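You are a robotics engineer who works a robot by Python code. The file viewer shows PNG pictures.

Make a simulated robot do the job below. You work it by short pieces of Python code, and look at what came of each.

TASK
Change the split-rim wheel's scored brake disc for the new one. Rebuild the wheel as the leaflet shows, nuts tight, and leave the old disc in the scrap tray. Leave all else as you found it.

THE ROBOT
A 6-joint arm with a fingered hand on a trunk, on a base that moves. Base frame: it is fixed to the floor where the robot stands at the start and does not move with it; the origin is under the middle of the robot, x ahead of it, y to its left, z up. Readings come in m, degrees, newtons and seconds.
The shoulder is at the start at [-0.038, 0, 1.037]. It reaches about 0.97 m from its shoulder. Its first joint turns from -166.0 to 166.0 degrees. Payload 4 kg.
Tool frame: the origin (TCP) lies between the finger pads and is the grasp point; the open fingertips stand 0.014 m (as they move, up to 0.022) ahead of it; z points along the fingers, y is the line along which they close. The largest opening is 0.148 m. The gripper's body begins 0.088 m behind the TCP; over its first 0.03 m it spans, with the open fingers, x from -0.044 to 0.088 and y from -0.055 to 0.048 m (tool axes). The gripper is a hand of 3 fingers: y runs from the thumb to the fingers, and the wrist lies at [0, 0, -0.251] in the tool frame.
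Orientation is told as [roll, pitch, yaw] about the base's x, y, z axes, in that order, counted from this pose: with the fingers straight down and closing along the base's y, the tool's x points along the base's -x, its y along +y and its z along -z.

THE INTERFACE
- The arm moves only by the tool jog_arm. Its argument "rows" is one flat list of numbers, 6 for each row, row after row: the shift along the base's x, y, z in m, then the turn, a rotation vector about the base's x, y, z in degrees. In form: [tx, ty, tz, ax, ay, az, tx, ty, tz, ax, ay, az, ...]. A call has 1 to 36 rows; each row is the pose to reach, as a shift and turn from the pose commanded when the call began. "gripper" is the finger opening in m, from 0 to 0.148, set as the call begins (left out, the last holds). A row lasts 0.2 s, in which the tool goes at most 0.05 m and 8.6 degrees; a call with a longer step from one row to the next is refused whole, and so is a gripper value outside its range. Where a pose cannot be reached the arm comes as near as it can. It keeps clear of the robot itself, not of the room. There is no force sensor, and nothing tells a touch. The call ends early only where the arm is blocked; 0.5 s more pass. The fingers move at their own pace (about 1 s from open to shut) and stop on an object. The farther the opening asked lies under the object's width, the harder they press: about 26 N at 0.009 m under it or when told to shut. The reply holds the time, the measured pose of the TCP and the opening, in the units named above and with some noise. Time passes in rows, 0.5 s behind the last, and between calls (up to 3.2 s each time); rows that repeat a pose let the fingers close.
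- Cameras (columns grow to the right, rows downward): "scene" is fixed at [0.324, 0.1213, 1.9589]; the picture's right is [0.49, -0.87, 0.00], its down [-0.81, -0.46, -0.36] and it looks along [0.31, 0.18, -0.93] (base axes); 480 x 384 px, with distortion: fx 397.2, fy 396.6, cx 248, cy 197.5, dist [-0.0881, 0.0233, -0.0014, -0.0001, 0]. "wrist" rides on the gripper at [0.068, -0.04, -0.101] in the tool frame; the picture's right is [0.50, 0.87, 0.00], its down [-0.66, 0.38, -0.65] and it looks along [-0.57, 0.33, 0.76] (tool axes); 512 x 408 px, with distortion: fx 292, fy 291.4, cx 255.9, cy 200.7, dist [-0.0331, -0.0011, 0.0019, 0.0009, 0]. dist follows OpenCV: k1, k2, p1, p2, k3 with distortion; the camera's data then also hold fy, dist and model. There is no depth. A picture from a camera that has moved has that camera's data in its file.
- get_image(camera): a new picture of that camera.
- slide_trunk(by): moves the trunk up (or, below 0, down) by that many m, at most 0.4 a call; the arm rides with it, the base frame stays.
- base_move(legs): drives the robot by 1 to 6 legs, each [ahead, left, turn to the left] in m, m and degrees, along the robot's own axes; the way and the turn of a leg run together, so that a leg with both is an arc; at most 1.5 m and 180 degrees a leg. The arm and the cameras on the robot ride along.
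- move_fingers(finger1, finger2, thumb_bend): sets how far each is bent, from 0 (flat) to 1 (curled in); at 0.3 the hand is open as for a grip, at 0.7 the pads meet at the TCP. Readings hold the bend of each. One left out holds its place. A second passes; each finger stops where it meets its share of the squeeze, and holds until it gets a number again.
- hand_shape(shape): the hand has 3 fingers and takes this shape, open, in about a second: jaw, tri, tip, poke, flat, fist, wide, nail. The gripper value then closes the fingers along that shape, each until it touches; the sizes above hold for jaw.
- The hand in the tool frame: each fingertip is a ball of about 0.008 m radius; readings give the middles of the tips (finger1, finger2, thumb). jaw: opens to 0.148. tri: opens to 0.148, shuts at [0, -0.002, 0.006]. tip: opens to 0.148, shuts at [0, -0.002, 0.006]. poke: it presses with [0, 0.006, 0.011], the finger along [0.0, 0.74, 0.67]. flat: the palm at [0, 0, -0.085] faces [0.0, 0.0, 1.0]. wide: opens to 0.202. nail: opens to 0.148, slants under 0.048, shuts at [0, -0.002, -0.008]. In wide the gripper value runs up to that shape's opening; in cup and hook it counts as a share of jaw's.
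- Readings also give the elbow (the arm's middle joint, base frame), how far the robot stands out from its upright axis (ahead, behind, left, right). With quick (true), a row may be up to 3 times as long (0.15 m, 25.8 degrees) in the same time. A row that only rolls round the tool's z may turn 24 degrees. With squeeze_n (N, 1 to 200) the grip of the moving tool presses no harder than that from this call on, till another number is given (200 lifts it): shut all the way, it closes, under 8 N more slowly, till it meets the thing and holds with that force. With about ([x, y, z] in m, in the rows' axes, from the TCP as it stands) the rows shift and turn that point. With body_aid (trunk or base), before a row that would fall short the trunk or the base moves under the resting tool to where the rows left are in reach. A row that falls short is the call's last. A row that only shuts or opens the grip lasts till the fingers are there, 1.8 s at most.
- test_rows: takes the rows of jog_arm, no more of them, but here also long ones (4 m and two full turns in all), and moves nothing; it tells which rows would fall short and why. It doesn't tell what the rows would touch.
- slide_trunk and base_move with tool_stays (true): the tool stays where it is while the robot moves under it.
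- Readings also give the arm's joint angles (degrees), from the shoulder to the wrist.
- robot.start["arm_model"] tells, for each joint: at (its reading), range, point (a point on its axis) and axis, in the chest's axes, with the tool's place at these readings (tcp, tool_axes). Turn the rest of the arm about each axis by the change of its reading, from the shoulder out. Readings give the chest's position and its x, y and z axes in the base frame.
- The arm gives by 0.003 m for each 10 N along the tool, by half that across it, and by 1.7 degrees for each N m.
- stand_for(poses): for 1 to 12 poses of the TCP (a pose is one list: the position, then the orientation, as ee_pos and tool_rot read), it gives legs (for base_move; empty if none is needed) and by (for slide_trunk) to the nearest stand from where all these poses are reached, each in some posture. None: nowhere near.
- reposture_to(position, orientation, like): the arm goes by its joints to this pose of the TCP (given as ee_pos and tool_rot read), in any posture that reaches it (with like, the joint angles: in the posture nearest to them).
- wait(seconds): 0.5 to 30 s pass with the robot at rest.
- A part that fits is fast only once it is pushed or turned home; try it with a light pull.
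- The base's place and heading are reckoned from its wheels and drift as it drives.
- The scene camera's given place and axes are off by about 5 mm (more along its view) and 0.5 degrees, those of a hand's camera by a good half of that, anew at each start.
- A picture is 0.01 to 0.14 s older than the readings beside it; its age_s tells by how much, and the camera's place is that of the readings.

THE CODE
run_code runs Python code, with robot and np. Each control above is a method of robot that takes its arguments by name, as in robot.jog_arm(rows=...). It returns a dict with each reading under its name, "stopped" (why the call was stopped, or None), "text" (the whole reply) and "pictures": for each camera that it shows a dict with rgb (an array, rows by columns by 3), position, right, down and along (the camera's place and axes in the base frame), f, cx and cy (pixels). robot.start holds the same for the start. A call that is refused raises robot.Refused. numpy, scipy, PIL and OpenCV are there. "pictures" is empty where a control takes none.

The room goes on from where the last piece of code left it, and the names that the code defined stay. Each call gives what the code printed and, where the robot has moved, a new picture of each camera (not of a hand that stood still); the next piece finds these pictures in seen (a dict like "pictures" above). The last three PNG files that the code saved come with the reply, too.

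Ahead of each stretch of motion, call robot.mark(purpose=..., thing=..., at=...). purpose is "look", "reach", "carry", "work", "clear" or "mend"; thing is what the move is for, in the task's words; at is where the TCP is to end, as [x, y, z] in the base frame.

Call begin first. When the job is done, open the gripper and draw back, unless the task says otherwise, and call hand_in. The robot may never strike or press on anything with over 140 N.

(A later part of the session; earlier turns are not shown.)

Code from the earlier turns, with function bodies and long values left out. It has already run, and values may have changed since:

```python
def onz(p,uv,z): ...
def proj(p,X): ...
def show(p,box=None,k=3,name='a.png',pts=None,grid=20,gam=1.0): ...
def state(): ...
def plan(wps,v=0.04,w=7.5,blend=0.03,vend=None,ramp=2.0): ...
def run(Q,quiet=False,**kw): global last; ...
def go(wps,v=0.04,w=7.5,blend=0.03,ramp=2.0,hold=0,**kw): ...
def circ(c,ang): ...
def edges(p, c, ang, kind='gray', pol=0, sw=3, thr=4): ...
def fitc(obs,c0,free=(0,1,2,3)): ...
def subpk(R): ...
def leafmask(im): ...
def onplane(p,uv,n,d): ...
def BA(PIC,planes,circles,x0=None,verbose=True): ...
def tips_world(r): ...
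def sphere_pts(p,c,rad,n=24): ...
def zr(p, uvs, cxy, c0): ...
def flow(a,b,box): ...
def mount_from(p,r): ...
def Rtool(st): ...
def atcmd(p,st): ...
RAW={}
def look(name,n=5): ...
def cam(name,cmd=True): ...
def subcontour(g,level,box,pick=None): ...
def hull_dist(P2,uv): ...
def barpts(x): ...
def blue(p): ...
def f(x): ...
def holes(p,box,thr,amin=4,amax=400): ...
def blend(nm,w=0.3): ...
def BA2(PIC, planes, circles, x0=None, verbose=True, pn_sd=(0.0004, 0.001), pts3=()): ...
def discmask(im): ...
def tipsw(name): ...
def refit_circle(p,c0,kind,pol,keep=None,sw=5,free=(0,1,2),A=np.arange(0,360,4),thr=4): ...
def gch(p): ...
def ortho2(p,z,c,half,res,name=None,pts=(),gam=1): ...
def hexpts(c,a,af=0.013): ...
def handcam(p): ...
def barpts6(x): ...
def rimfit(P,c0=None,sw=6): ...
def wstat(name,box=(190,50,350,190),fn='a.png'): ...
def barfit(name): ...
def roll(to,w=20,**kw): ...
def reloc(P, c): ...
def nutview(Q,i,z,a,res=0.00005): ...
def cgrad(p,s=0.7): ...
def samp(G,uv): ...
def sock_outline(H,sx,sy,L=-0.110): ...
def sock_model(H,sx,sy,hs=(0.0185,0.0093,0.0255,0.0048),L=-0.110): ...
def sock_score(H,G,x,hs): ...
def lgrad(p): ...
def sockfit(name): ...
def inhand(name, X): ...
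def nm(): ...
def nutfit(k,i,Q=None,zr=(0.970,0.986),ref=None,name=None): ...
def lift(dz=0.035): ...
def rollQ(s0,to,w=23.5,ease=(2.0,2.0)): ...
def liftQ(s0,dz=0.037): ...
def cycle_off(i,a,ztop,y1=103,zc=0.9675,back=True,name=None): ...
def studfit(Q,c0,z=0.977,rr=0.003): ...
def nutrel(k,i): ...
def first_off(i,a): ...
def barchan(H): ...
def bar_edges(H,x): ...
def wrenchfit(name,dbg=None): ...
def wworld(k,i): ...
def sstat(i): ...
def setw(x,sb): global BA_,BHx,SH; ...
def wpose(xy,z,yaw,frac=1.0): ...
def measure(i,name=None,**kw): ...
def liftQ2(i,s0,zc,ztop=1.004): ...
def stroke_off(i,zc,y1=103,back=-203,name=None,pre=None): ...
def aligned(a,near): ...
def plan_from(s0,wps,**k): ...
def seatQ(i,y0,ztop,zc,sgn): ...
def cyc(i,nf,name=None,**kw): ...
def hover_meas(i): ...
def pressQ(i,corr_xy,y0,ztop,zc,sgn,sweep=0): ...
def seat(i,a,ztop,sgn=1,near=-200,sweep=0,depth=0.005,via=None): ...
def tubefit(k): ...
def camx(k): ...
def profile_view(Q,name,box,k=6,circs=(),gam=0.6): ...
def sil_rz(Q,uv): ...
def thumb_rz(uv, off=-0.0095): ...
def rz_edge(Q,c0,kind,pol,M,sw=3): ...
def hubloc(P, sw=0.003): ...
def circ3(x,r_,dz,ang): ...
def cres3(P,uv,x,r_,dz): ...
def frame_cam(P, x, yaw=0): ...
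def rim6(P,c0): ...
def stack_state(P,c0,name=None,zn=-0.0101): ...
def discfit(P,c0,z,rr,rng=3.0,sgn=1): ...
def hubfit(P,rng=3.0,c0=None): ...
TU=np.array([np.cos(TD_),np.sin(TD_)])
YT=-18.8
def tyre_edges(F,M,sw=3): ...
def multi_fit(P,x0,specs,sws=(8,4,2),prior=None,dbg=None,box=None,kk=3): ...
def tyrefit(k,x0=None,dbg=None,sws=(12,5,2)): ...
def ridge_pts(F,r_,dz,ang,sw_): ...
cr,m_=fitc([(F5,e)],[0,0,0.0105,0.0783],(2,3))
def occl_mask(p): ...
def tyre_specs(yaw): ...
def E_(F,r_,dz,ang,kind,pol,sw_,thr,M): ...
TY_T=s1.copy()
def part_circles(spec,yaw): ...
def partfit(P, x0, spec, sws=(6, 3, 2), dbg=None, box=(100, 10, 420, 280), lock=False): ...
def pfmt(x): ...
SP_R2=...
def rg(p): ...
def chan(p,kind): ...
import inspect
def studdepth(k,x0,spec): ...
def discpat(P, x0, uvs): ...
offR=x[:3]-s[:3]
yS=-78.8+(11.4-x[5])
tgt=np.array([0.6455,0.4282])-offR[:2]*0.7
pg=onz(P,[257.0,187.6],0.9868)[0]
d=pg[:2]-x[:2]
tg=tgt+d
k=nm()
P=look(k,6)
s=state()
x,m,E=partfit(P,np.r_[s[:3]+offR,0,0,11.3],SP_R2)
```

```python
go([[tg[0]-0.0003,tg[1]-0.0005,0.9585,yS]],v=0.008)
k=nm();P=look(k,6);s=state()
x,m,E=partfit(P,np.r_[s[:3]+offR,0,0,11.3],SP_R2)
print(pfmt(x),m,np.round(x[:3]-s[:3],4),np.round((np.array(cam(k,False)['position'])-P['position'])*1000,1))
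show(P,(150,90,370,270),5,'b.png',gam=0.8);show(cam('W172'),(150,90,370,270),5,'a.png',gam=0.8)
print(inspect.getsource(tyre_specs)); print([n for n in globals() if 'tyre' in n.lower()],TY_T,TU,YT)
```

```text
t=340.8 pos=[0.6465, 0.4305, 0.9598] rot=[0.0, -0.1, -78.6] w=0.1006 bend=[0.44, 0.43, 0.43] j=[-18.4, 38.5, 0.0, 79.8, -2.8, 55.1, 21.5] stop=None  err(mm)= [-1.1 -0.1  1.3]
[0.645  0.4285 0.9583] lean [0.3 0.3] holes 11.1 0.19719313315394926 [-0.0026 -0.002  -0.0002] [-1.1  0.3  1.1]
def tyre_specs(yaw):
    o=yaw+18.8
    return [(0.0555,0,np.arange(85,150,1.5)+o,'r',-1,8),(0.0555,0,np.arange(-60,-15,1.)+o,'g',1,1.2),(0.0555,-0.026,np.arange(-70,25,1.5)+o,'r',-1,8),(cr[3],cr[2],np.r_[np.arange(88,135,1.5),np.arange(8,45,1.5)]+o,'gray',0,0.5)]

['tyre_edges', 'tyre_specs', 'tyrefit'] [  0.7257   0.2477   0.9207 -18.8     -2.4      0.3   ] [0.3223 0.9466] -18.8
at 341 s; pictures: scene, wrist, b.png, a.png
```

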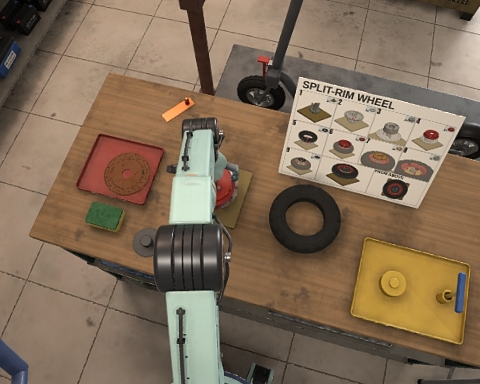

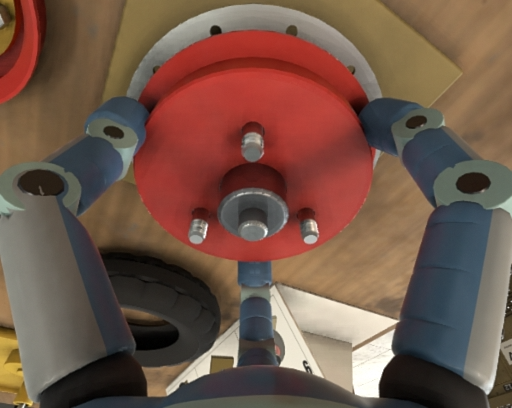

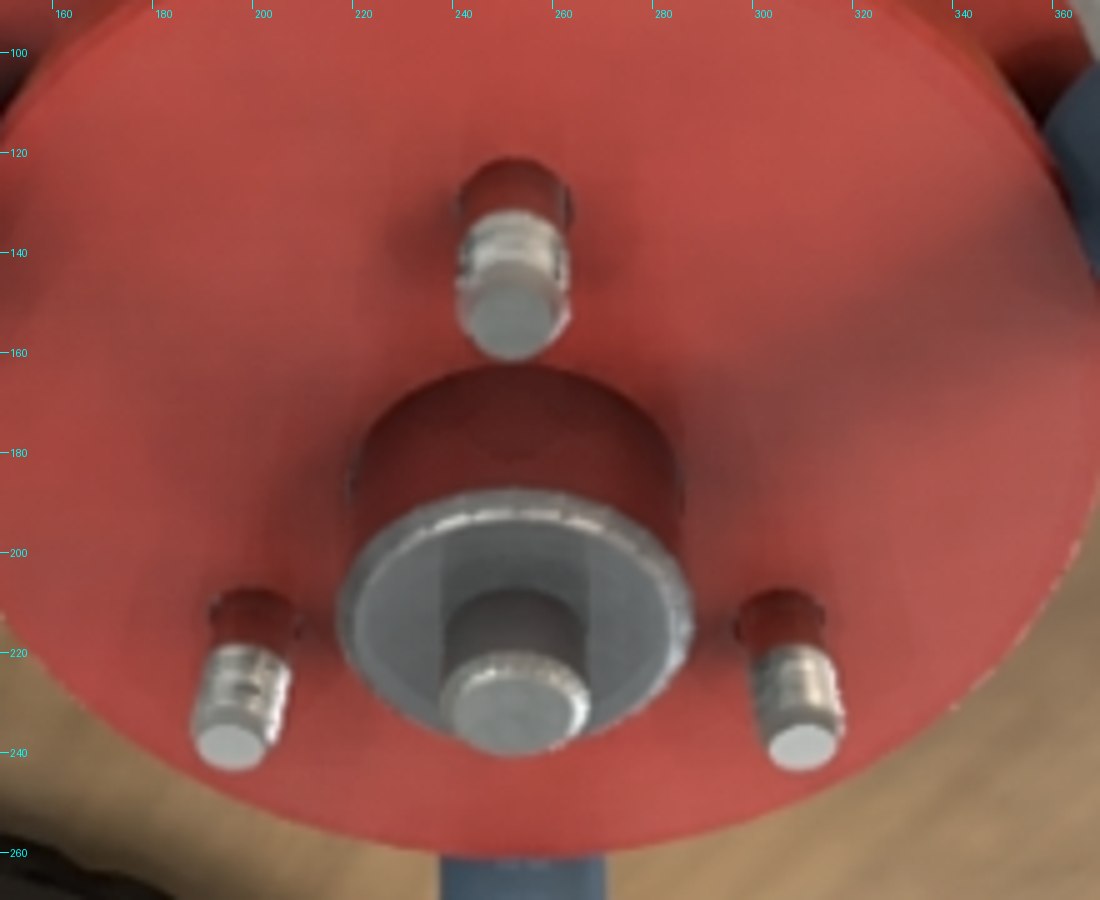

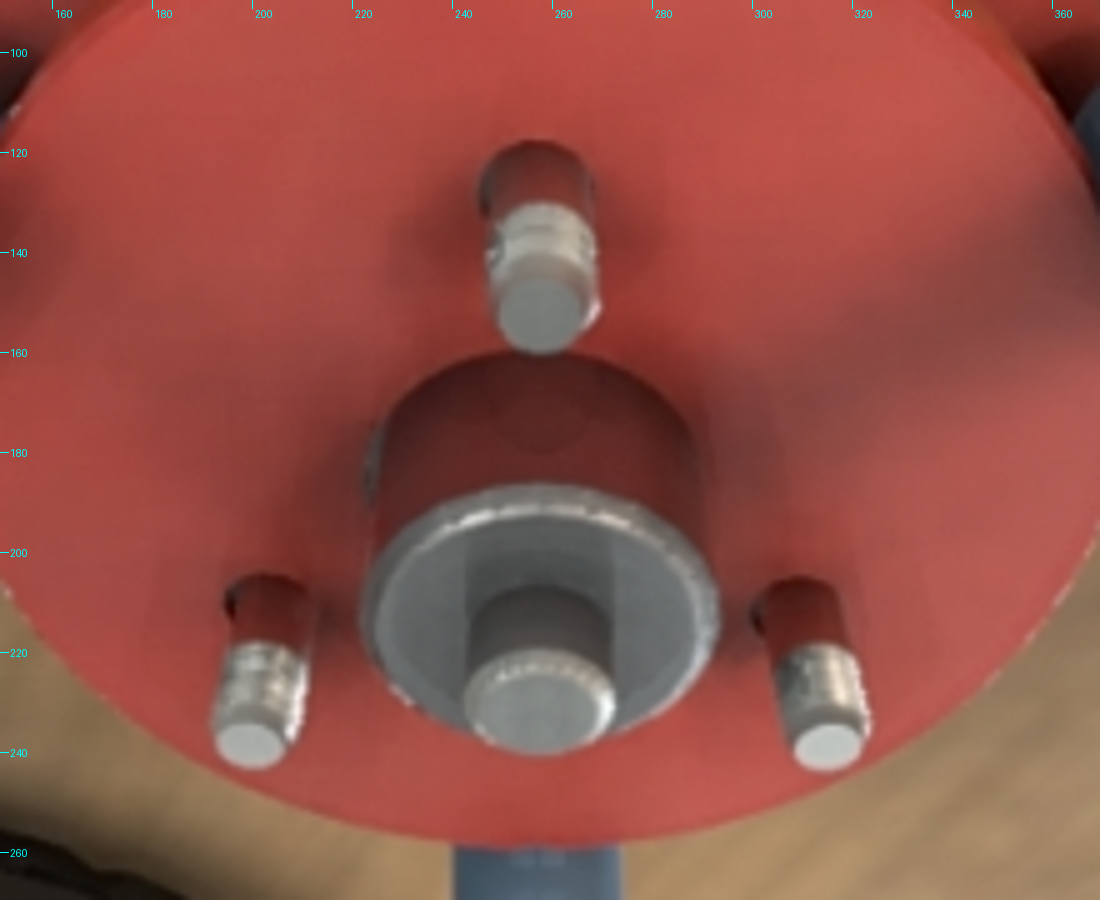

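```python
s=state()
robot.mark(purpose="work",thing="inner rim half",at=[s[0],s[1],0.9555])
run([s+[0,0,-0.0018,0,0,0],s+[0,0,-0.0035,0,0,0]])
k=nm();P=look(k,6);s=state()
x,m,E=partfit(P,np.r_[s[:3]+offR,0,0,11.3],SP_R2)
print(pfmt(x),m,np.round(x[:3]-s[:3],4),np.round((np.array(cam(k,False)['position'])-P['position'])*1000,1))
show(P,(150,90,370,270),5,'b.png',gam=0.8)
```

```text
t=341.2 pos=[0.647, 0.4304, 0.9593] rot=[0.1, 0.0, -78.6] w=0.1004 bend=[0.44, 0.43, 0.42] j=[-18.4, 38.6, 0.0, 79.8, -2.8, 55.0, 21.4] stop=None  err(mm)= [-0.6 -0.2  4.3]
[0.6446 0.4284 0.9552] lean [0.3 0.3] holes 11.2 0.19954723364829477 [-0.003  -0.0021  0.0002] [-0.6 -0.   4.2]
at 341 s; pictures: scene, wrist, b.png
```

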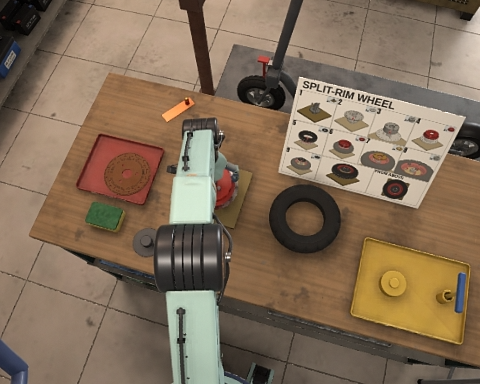

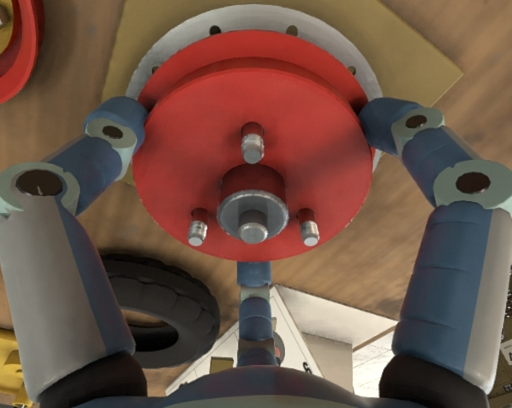

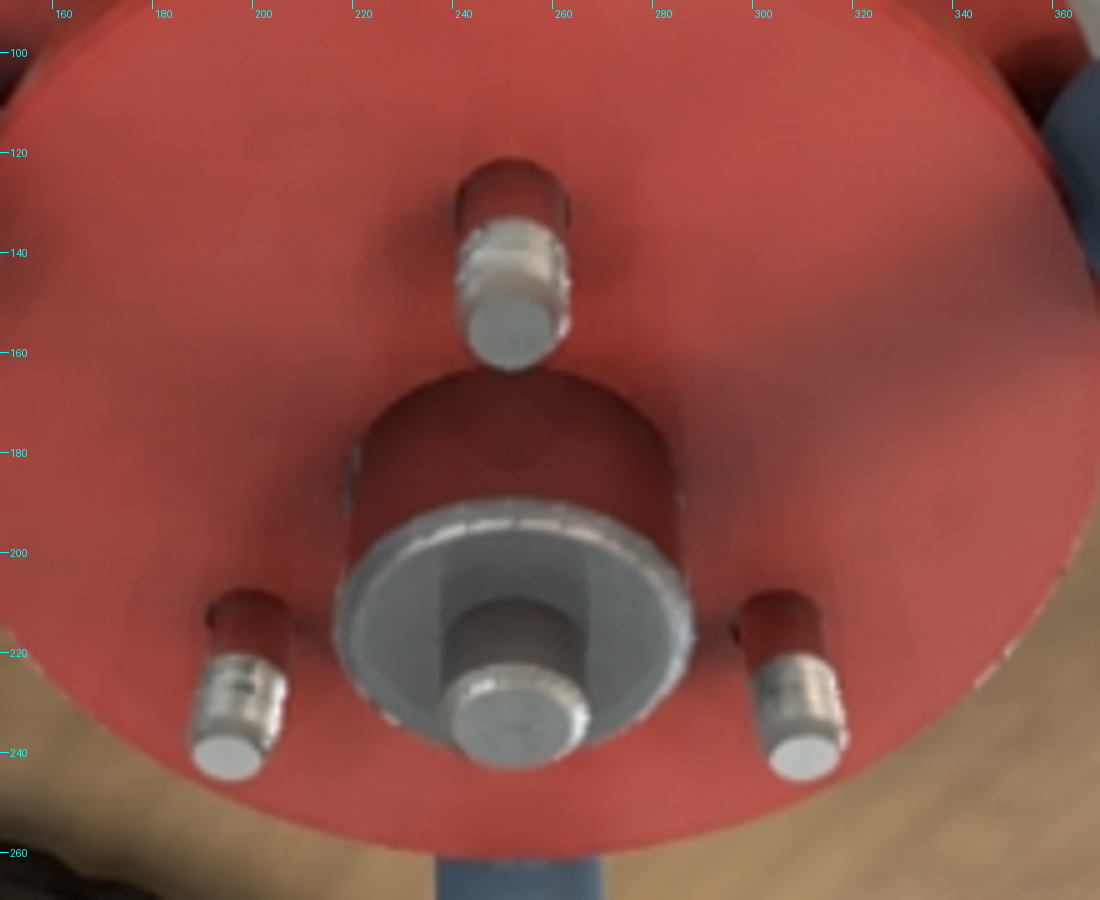

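```python
s=state();s1=s.copy();s1[2]=0.9595
robot.mark(purpose="clear",thing="inner rim half",at=[s[0],s[1],1.012])
run(np.r_[[s1]*2,plan_from(s1,[[s[0],s[1],1.012,-76]],v=0.035,ramp=1.5)],gripper=0.12,quiet=True)
TC=np.array([0.6928,0.164]);g=TC+0.0835*TU
robot.mark(purpose="reach",thing="tyre",at=[g[0],g[1],0.922])
go([[0.69,0.32,1.016,-42],[g[0],g[1],0.99,YT],[g[0],g[1],0.962,YT]],v=0.04,blend=0.03,ramp=2.5,gripper=0.069)
k=nm();P=look(k,6)
show(P,None,3,'a.png',gam=0.5,pts=np.vstack([proj(P,circ([*TC,0.920,0.0555],np.arange(0,360,6))),proj(P,circ([*TC,0.920-0.0294,0.0555],np.arange(-100,60,6))),proj(P,circ([*TC,0.9309,0.0787],np.arange(0,360,6)))]))
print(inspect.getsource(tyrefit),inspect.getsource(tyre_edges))
```

```text
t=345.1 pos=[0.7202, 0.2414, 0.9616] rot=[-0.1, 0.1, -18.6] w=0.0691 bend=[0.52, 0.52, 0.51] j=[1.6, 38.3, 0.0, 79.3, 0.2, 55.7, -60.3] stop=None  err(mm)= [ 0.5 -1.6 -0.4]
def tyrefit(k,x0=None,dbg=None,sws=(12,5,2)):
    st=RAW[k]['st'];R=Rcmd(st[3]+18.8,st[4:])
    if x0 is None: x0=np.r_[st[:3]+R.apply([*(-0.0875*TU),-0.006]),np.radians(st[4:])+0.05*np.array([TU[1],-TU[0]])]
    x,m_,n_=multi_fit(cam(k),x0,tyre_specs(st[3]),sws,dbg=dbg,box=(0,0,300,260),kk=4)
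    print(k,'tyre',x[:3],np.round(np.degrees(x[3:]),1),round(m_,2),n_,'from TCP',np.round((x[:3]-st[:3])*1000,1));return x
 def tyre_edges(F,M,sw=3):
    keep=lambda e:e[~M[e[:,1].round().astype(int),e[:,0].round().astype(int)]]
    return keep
at 345 s; pictures: scene, wrist, a.png
```

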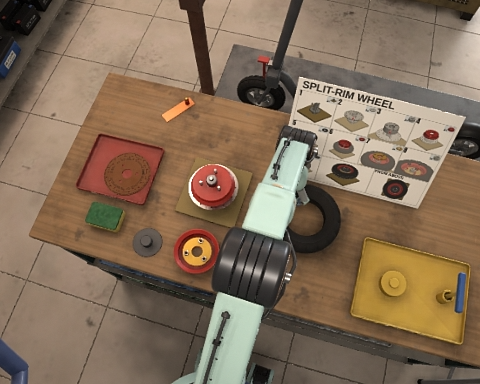

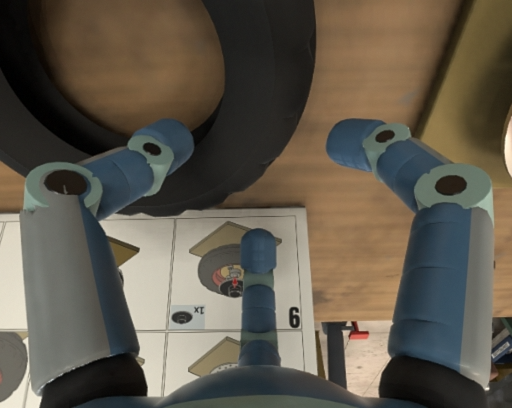

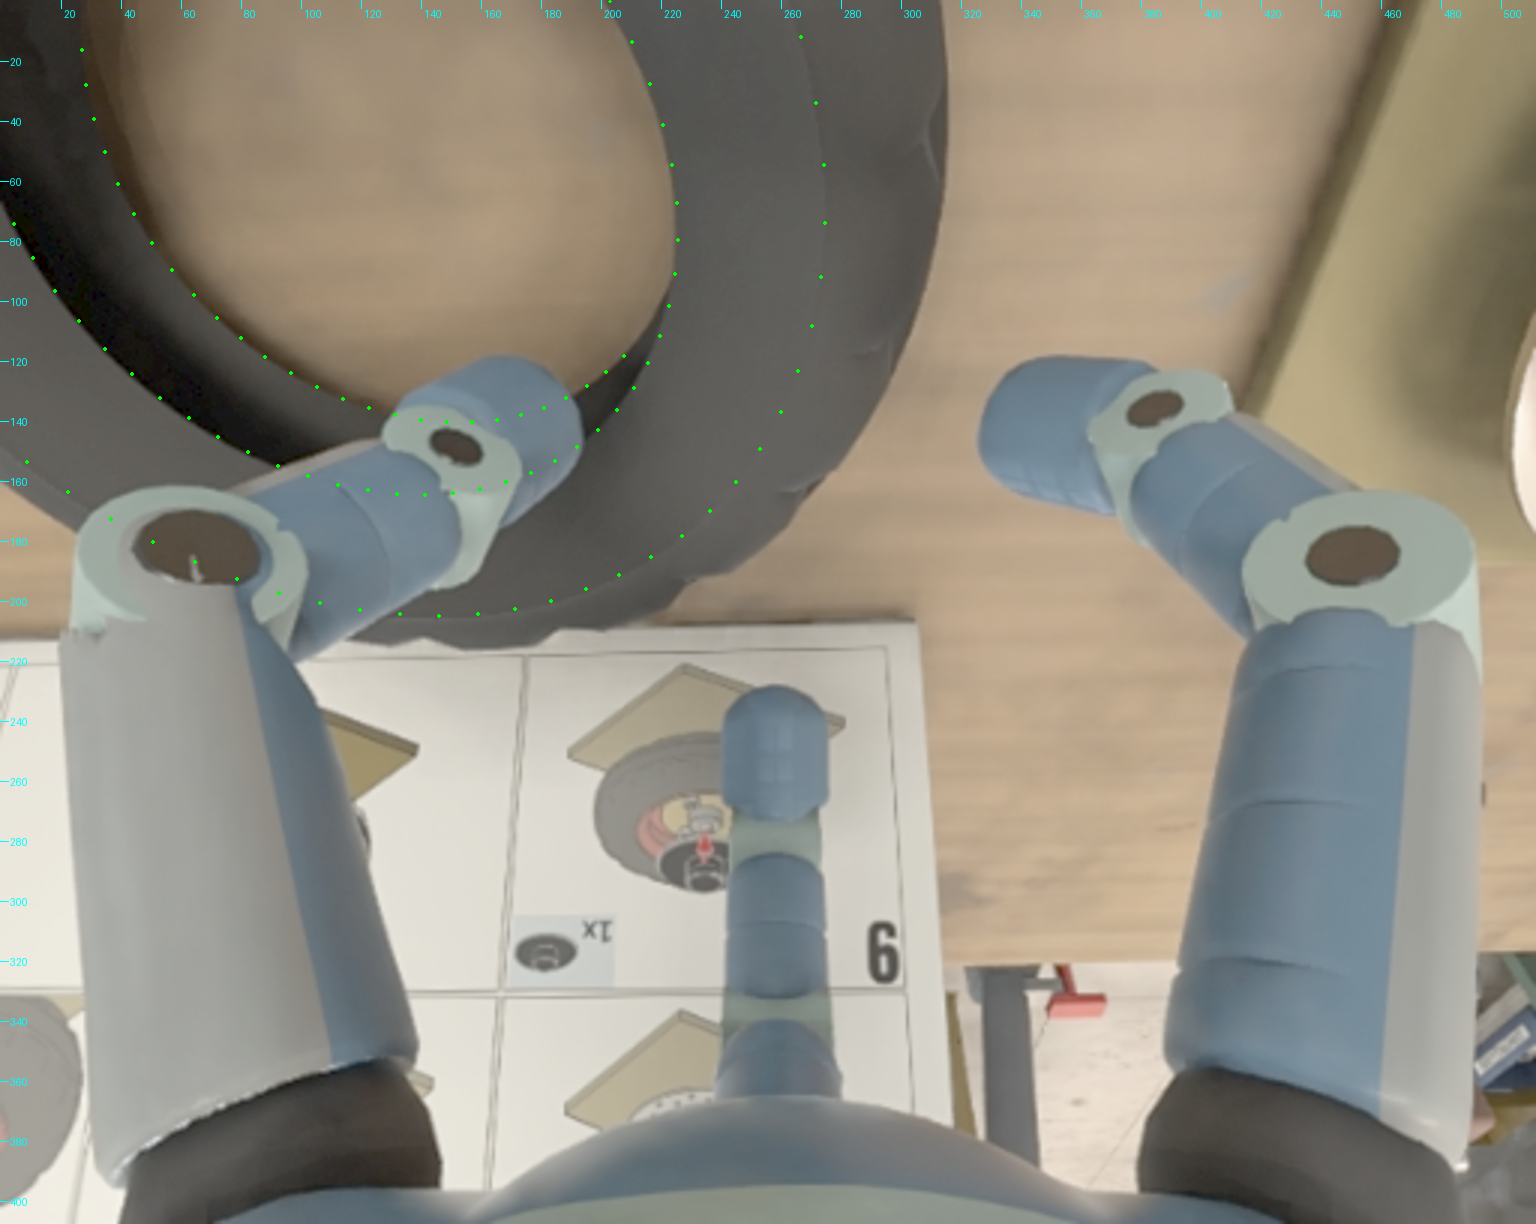

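```python
go([[g[0],g[1],0.922,YT]],v=0.018,quiet=True)
s=state();run([s]*4,gripper=0.035)
k=nm();P=look(k,5)
show(P,(0,0,400,300),3,'a.png',gam=0.5);show(cam('W165'),(0,0,400,300),3,'b.png',gam=0.5)
print(RAW['W165']['r']['gripper_width'],RAW['W165']['r']['bend'])
```

```text
t=348.3 pos=[0.7212, 0.2429, 0.9213] rot=[0.3, -0.1, -18.8] w=0.0496 bend=[0.6, 0.59, 0.56] j=[1.6, 41.3, 0.0, 80.8, 0.6, 50.9, -60.5] stop=None  err(mm)= [ 1.5 -0.1 -0.7]
0.0499 [0.59, 0.61, 0.56]
at 348 s; pictures: scene, wrist, a.png, b.png
```

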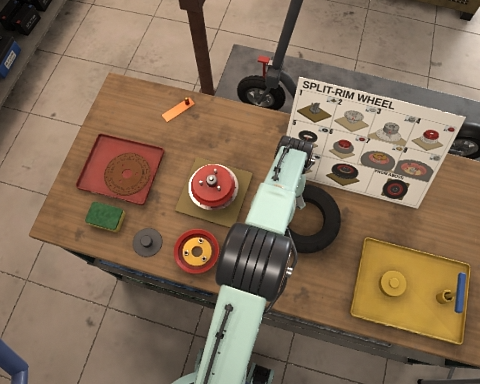

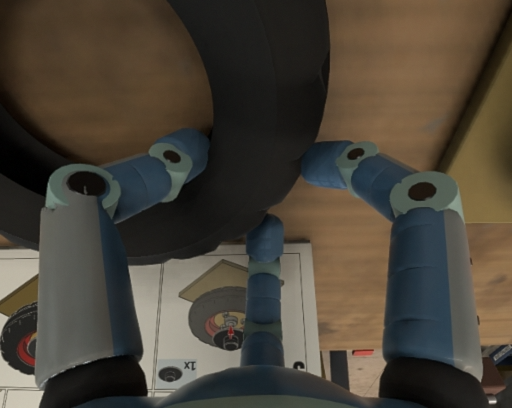

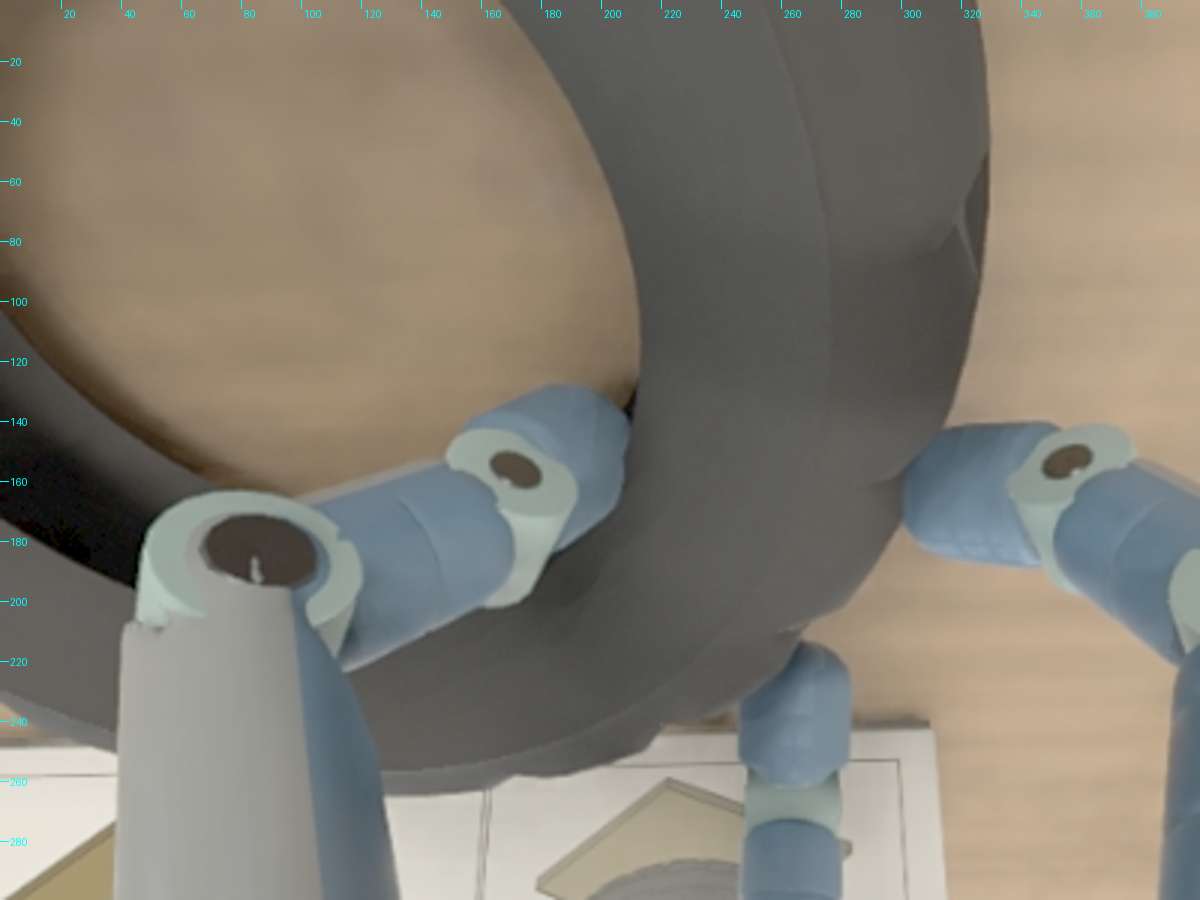

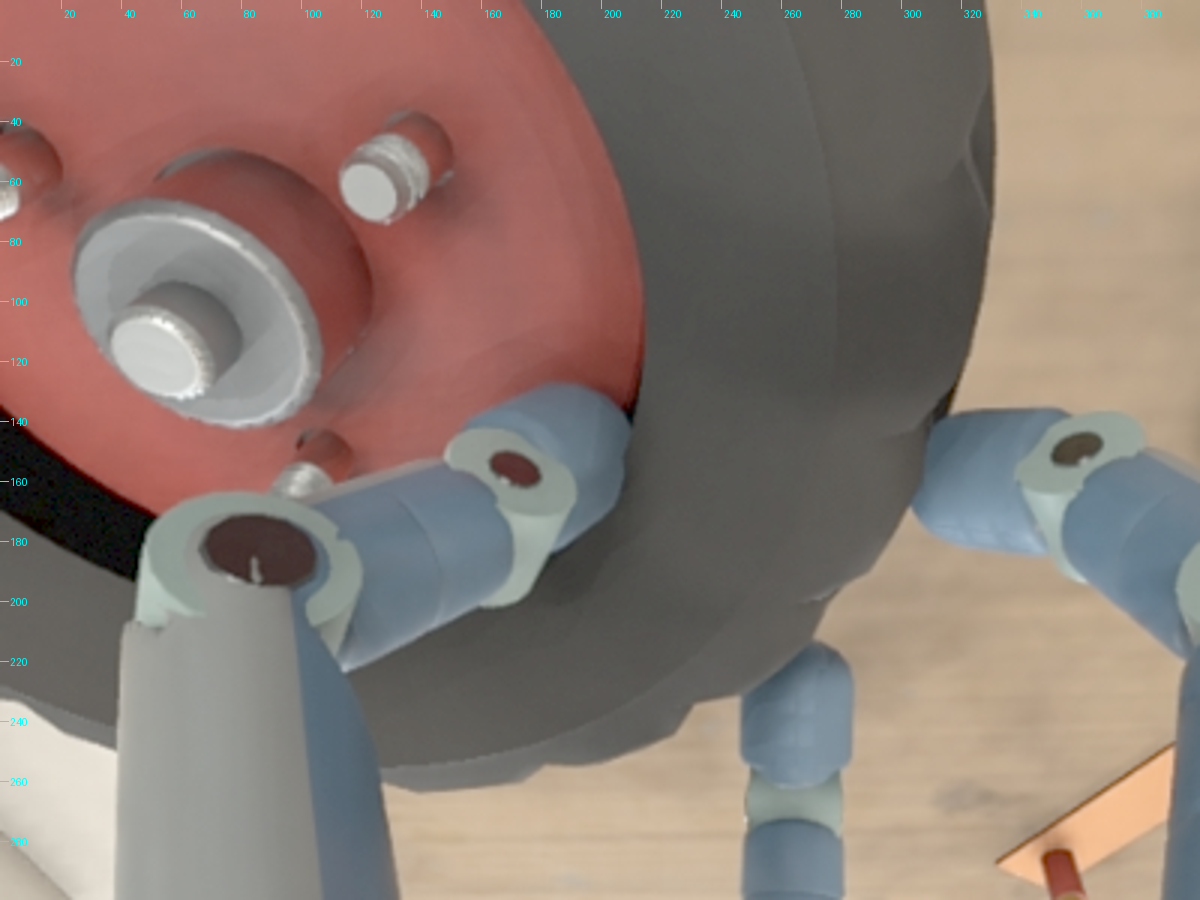

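```python
HB3=np.array([0.6450,0.4285]);tt=HB3+[0.031,0.083]
robot.mark(purpose="carry",thing="tyre",at=[tt[0],tt[1],0.977])
go([[g[0],g[1],0.95,YT,-2.4,0.3],[g[0]-0.002,g[1]+0.012,1.056,YT,-2.4,0.3],[tt[0],tt[1],1.056,YT,-2.4,0.3],[tt[0],tt[1],1.012,YT,-2.4,0.3]],v=0.03,blend=0.025,ramp=3,hold=1)
k=nm();P=look(k,8)
def tyre_specs(yaw):
    o=yaw+18.8
    return [(0.0555,0,np.arange(85,150,1.5)+o,'r',-1,8),(0.0555,0,np.arange(-60,-15,1.)+o,'g',1,1.2),(0.0555,-0.0294,np.arange(-70,25,1.5)+o,'r',-1,4),(cr[3],cr[2],np.r_[np.arange(88,135,1.5),np.arange(8,45,1.5)]+o,'gray',0,0.5)]
show(P,(0,0,400,300),4,'b.png',gam=0.45)
xt=tyrefit(k,np.r_[state()[:3]+[-0.031,-0.083,-0.0044],0,0],dbg='a.png',sws=(6,3,2))
```

```text
t=352.6 pos=[0.678, 0.5127, 1.0128] rot=[-2.3, -0.8, -18.7] w=0.0510 bend=[0.61, 0.6, 0.54] j=[-24.1, 49.5, 0.0, 49.6, -4.7, 76.2, -33.3] stop=None  err(mm)= [2.  1.2 0.8]
W205 tyre [0.6477 0.427  1.0098] [ 1.1 -0.3] 0.12 [25, 15, 40, 38] from TCP [-28.3 -84.5  -2.2]
at 353 s; pictures: scene, wrist, b.png, a.png
```

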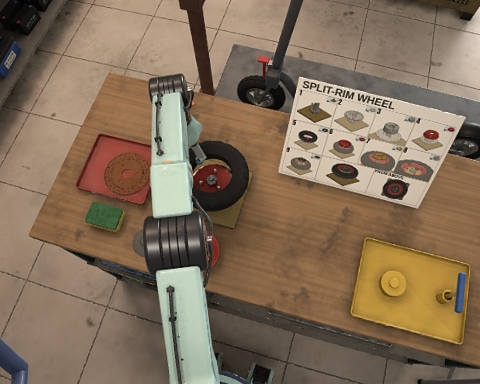

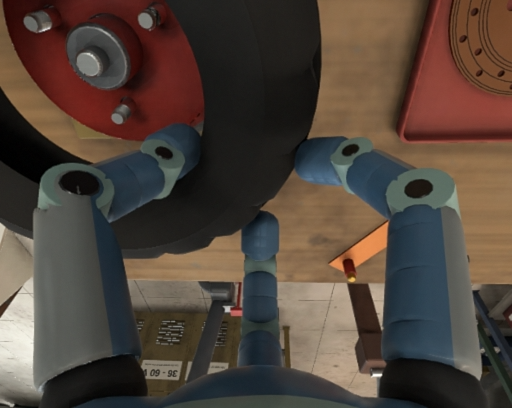

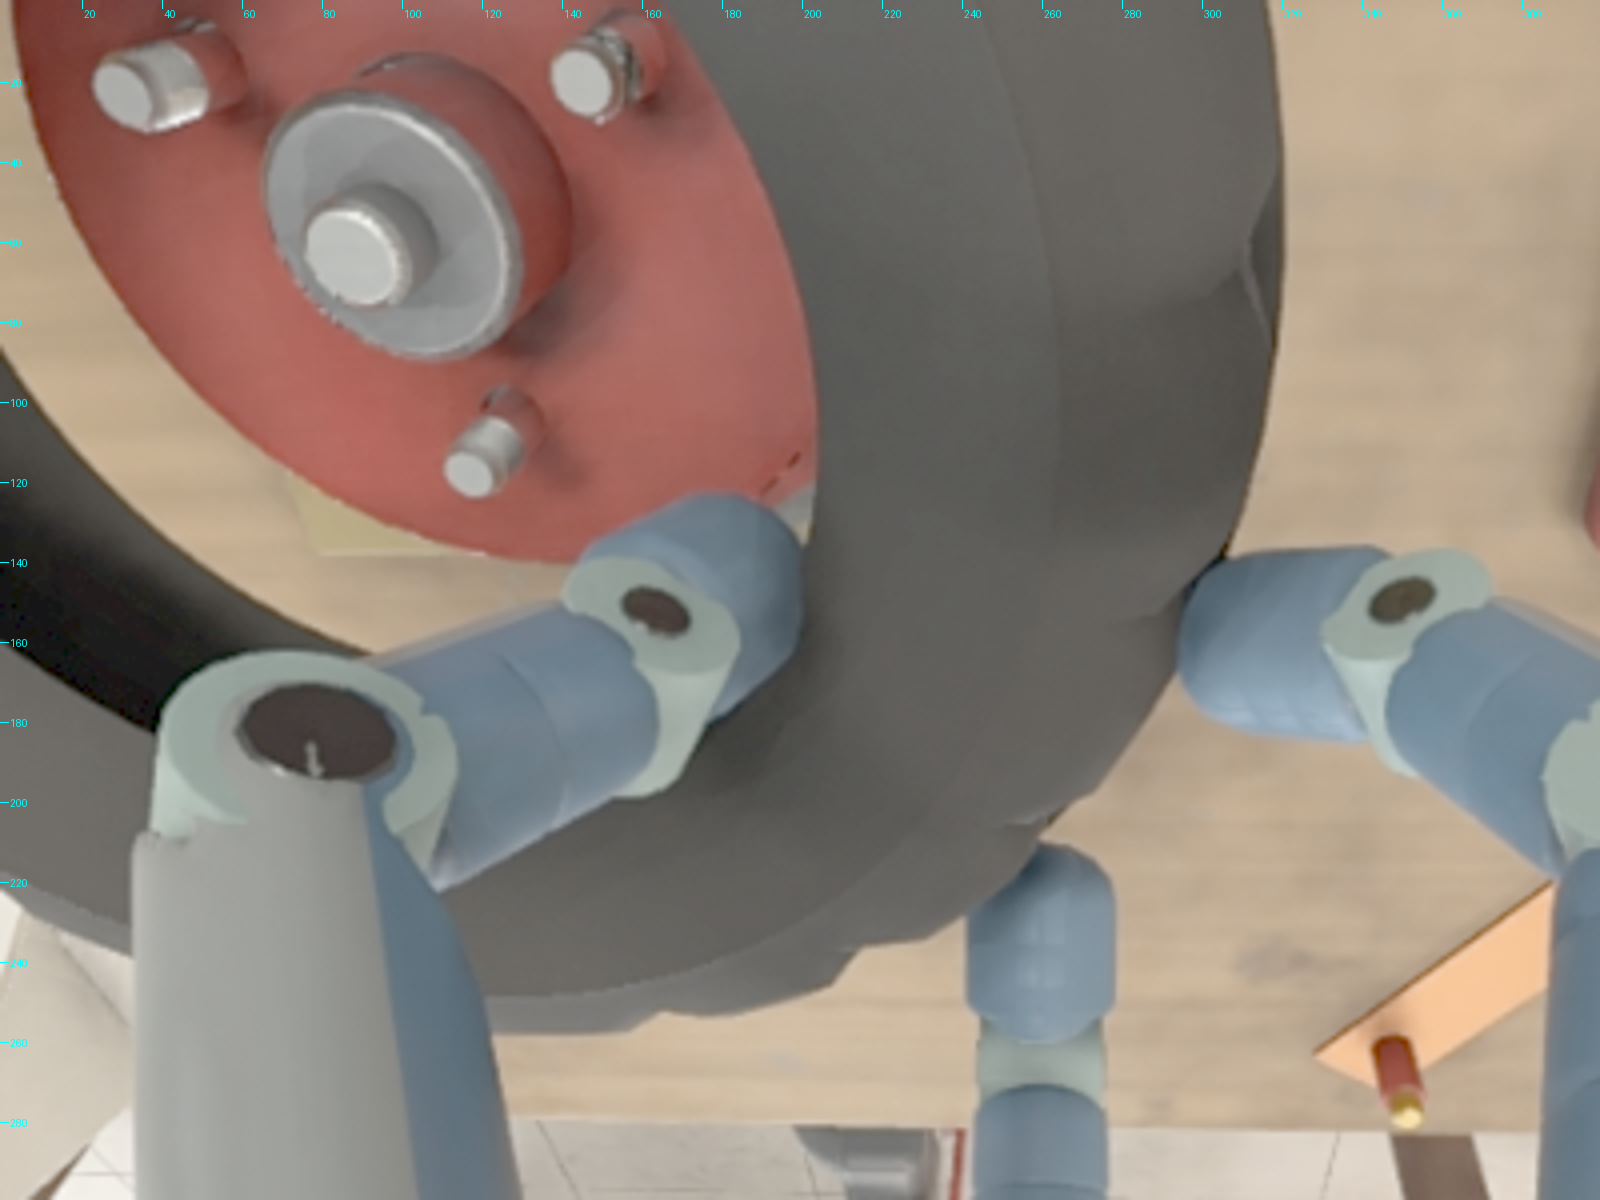

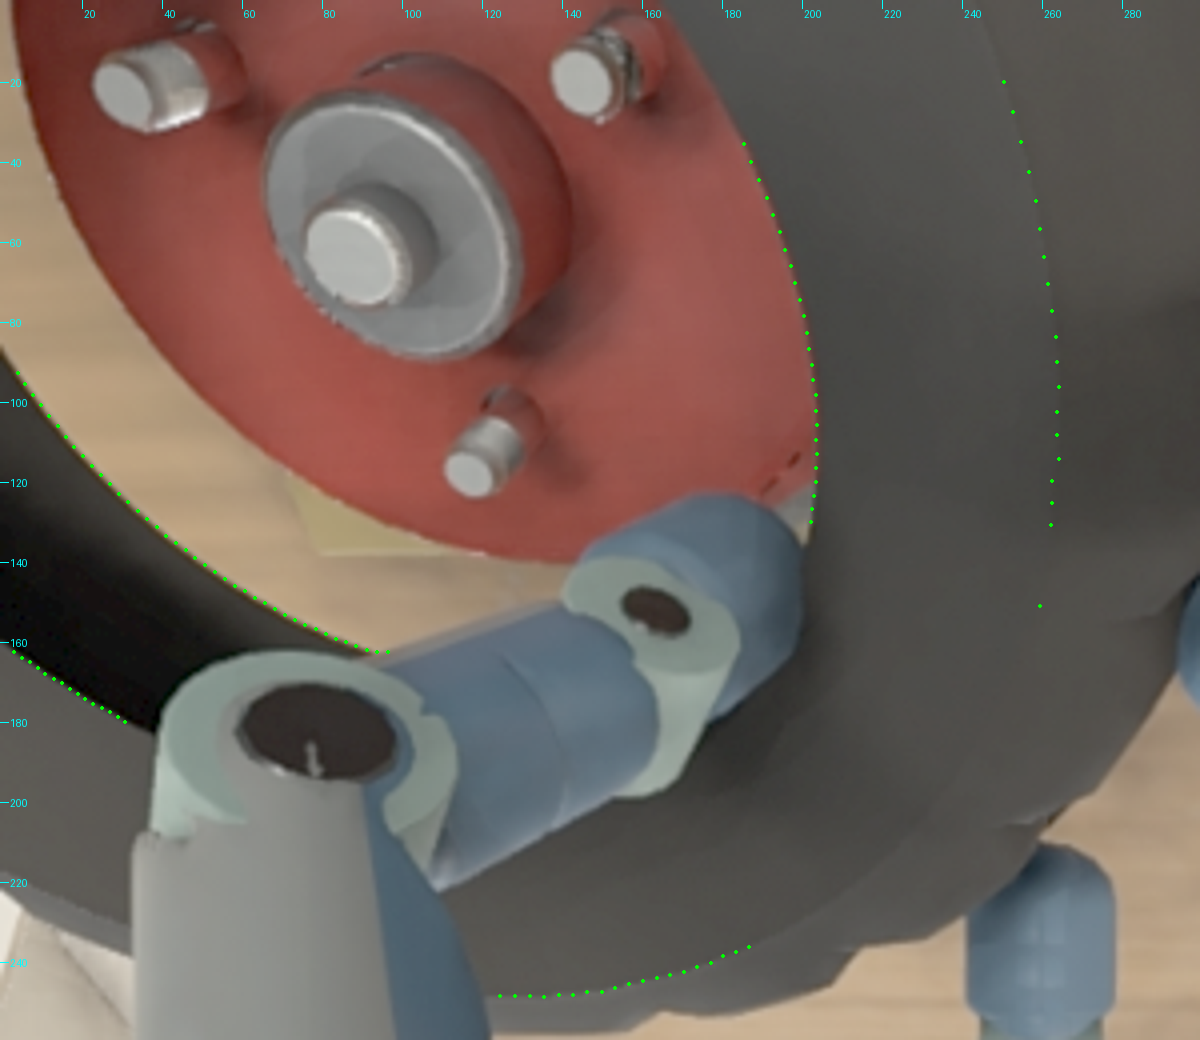

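```python
uv=np.array([[122,92],[583,84],[468,469]])/4-0.5
for z in (0.976,0.977,0.978):
    X=onz(P,uv,z)[:,:2];print(z,np.round(X.mean(0),4),np.round(np.linalg.norm(X-X.mean(0),axis=1)*1000,1))
print(np.round(onz(P,np.array([350,257])/4-0.5,0.9862),4))
e=edges(P,[0.645,0.4285,0.9595,0.054],np.arange(-110,20,3),'red',-1,6,6);c,m=fitc([(P,e)],[0.645,0.4285,0.9595,0.054],free=(0,1));print(np.round(c,4),m,len(e))
print(np.round((np.array(cam(k,False)['position'])-P['position'])*1000,1))
```

```text
0.976 [0.6432 0.4258] [30.5 30.2 29.9]
0.977 [0.6428 0.4263] [30.3 30.  29.6]
0.978 [0.6425 0.4268] [30.1 29.8 29.4]
[[0.6434 0.4258 0.9862]]
[0.642  0.426  0.9595 0.054 ] 0.11362757473965884 22
[1.  1.1 0.5]
at 353 s; pictures: none, as the robot has not moved
```

```python
t2=np.array([0.6709,0.5106])
go([[t2[0],t2[1],1.001,YT,-3.4,0.6],[t2[0],t2[1],0.985,YT,-3.4,0.6]],v=0.008,blend=0.003,hold=1)
k=nm();P=look(k,8)
xt=tyrefit(k,np.r_[state()[:3]+[-0.0283,-0.0845,-0.0006],0,0],dbg='a.png',sws=(5,3,2))
print(np.round((np.array(cam(k,False)['position'])-P['position'])*1000,1)); hubfit(P,c0=np.array([0.6435,0.4275]))
```

```text
t=353.8 pos=[0.6721, 0.5134, 0.9886] rot=[-3.5, -0.5, -18.7] w=0.0510 bend=[0.61, 0.6, 0.54] j=[-24.4, 50.5, 0.0, 51.8, -5.4, 74.2, -32.5] stop=None  err(mm)= [1.2 2.8 3.6]
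W206 tyre [0.643  0.4265 0.9859] [-1.   0.5] 0.1 [30, 15, 33, 42] from TCP [-27.9 -84.1   0.9]
[-0.6  1.8  3. ]
hub: studs off [-1.5  0.9] peg off [-1.3  1.1] r [29.3 29.3 29.2] ang [11.3 11.4 11.3]
at 354 s; pictures: scene, wrist, a.png
```

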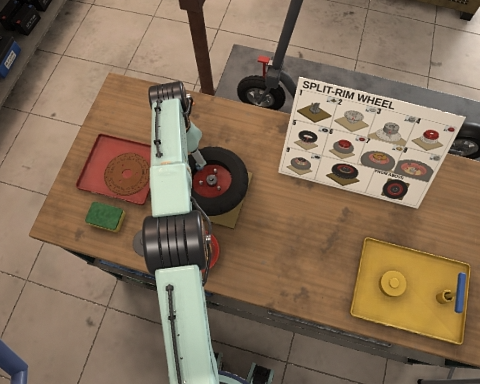

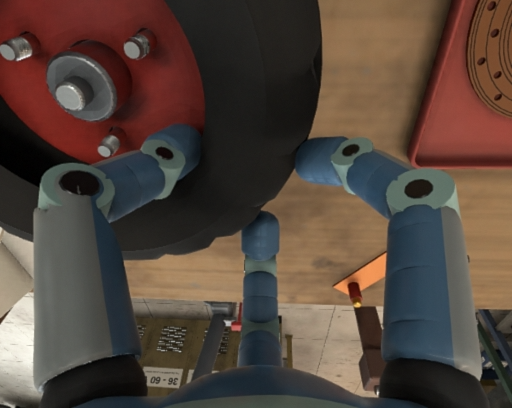

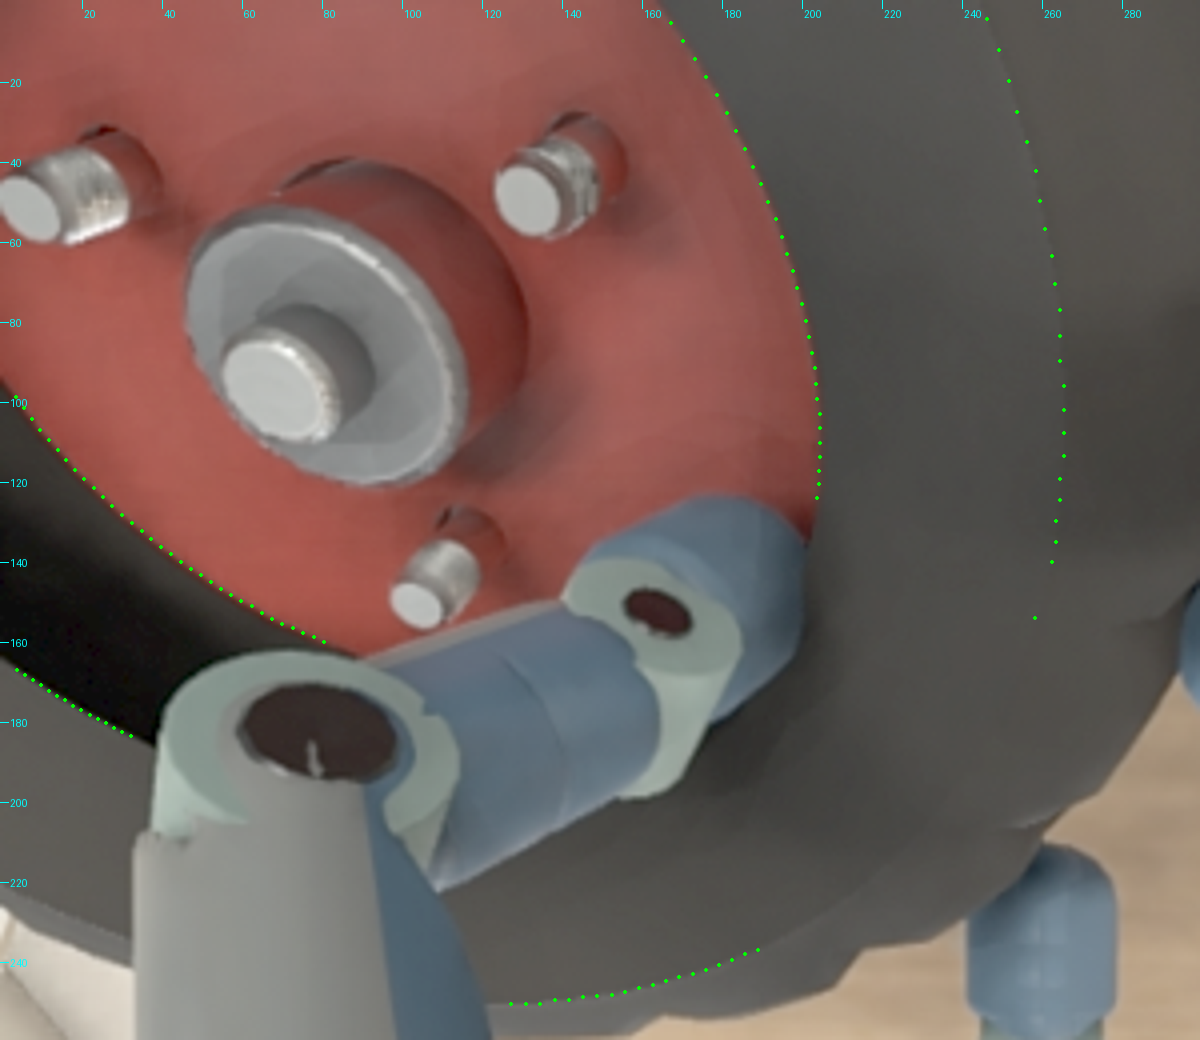

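```python
t3=t2+[0.0017,0.0020]
run([[t2[0]+0.001,t2[1]+0.0012,0.9865,YT,-3.2,0.5],[t3[0],t3[1],0.986,YT,-3.0,0.5],[t3[0],t3[1],0.983,YT,-3.0,0.5]])
k=nm();P=look(k,8)
xt=tyrefit(k,np.r_[state()[:3]+[-0.0283,-0.0845,-0.0006],0,0],dbg='a.png',sws=(5,3,2))
print(np.round((np.array(cam(k,False)['position'])-P['position'])*1000,1)); hubfit(P,c0=np.array([0.6435,0.4275]))
```

```text
t=355.1 pos=[0.6727, 0.5132, 0.9821] rot=[-3.1, -0.7, -18.8] w=0.0510 bend=[0.61, 0.6, 0.54] j=[-24.3, 50.5, 0.0, 52.7, -5.3, 72.7, -32.5] stop=None  err(mm)= [ 0.1  0.6 -0.9]
W207 tyre [0.6442 0.4284 0.9823] [0.2 0.4] 0.1 [31, 15, 2, 40] from TCP [-28.4 -84.2  -0.7]
[-0.6  0.5 -0.9]
hub: studs off [0.4 0.9] peg off [ 0.9 -0.2] r [29.9 29.6 28.6] ang [ 9.9 12.5 10.6]
at 355 s; pictures: scene, wrist, a.png
```

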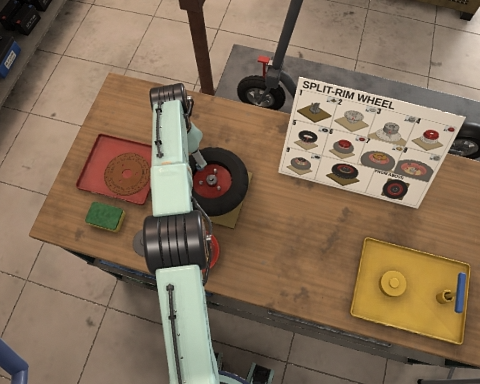

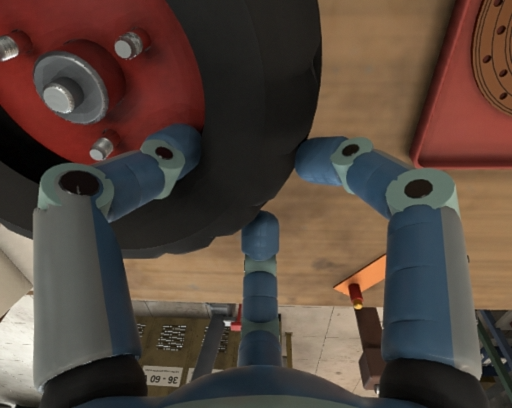

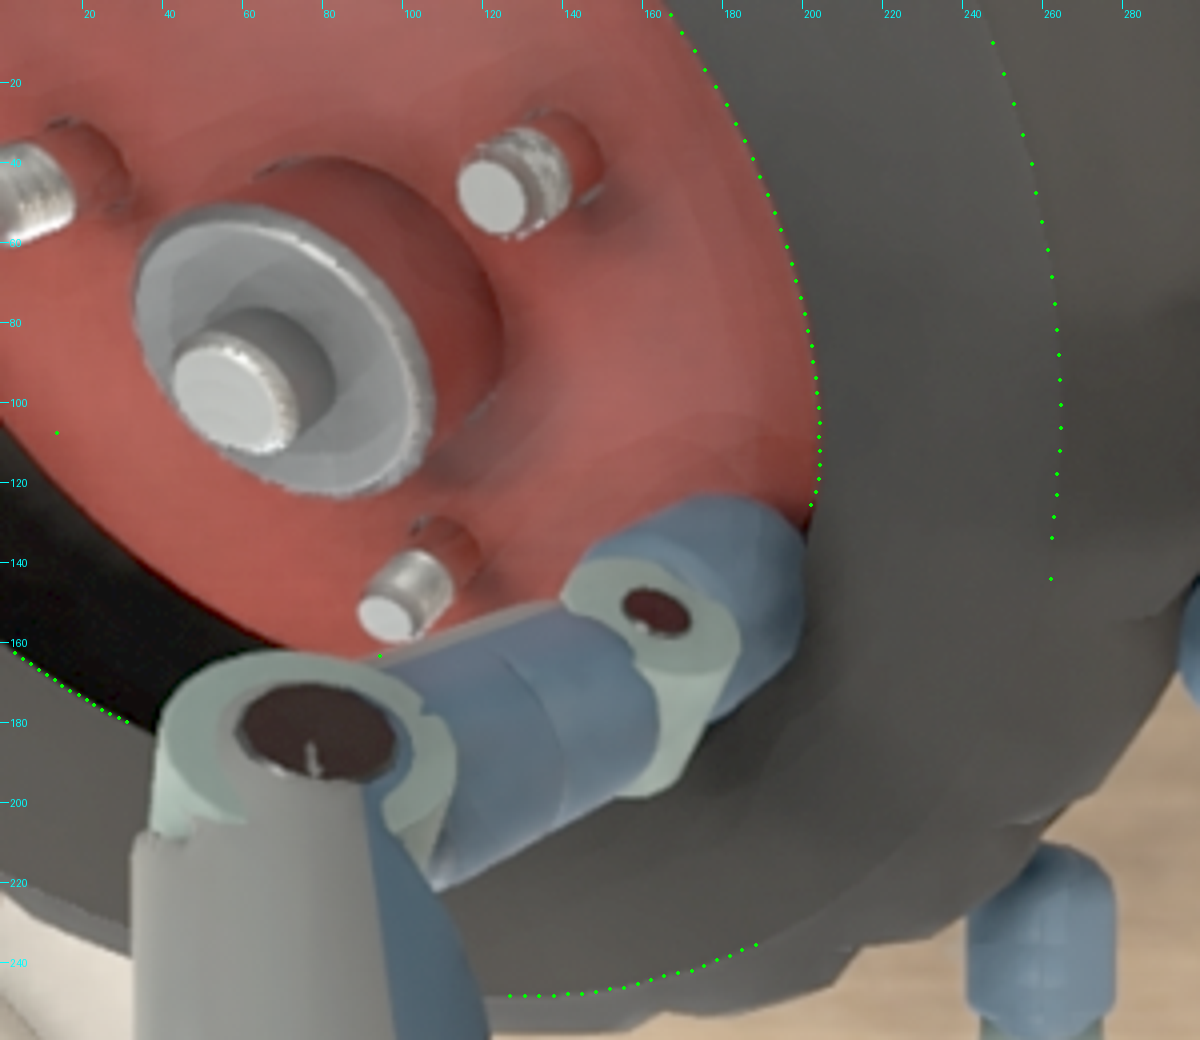

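```python
run([[t3[0],t3[1],z,YT,-3.0,0.5] for z in (0.979,0.976,0.975)])
k=nm();P=look(k,5)
xt=tyrefit(k,np.r_[state()[:3]+[-0.0283,-0.0845,-0.0006],0,0],sws=(5,3,2))
e=(np.array(cam(k,False)['position'])-P['position']);print(np.round(e*1000,1))
if xt[2]+e[2]<0.9775:
    s=state()
    robot.mark(purpose="clear",thing="tyre",at=[s[0],s[1],1.025])
    run(np.r_[[s]*2,plan([[s[0],s[1],1.0,YT,-2,0.3],[s[0]-0.006,s[1]-0.006,1.03,YT-5,0,0]],v=0.03,ramp=1.5,blend=0.01)],gripper=0.069)
    k=nm();P=look(k,5)
    show(P,(0,0,400,300),3,'a.png',gam=0.5,pts=np.vstack([proj(P,circ([*HB3,0.9735,0.0555],np.arange(0,360,6))),proj(P,circ([*HB3,0.9844,0.0787],np.arange(0,360,6)))]))
```

```text
t=356.0 pos=[0.6722, 0.5135, 0.9762] rot=[-3.0, -0.8, -18.9] w=0.0511 bend=[0.6, 0.6, 0.54] j=[-24.3, 50.9, 0.0, 53.2, -5.3, 71.9, -32.4] stop=None  err(mm)= [-0.4  0.9  1.2]
W208 tyre [0.6442 0.4284 0.9748] [-0.   0.8] 0.14 [31, 14, 0, 41] from TCP [-28.4 -84.2  -0.2]
[-0.9 -0.6  1. ]
t=358.7 pos=[0.6669, 0.5052, 1.031] rot=[-0.2, -0.2, -23.9] w=0.0693 bend=[0.52, 0.51, 0.51] j=[-23.5, 44.2, 0.0, 56.9, -3.1, 72.7, -29.0] stop=None  err(mm)= [ 0.3 -1.4  1. ]
at 359 s; pictures: scene, wrist, a.png
```

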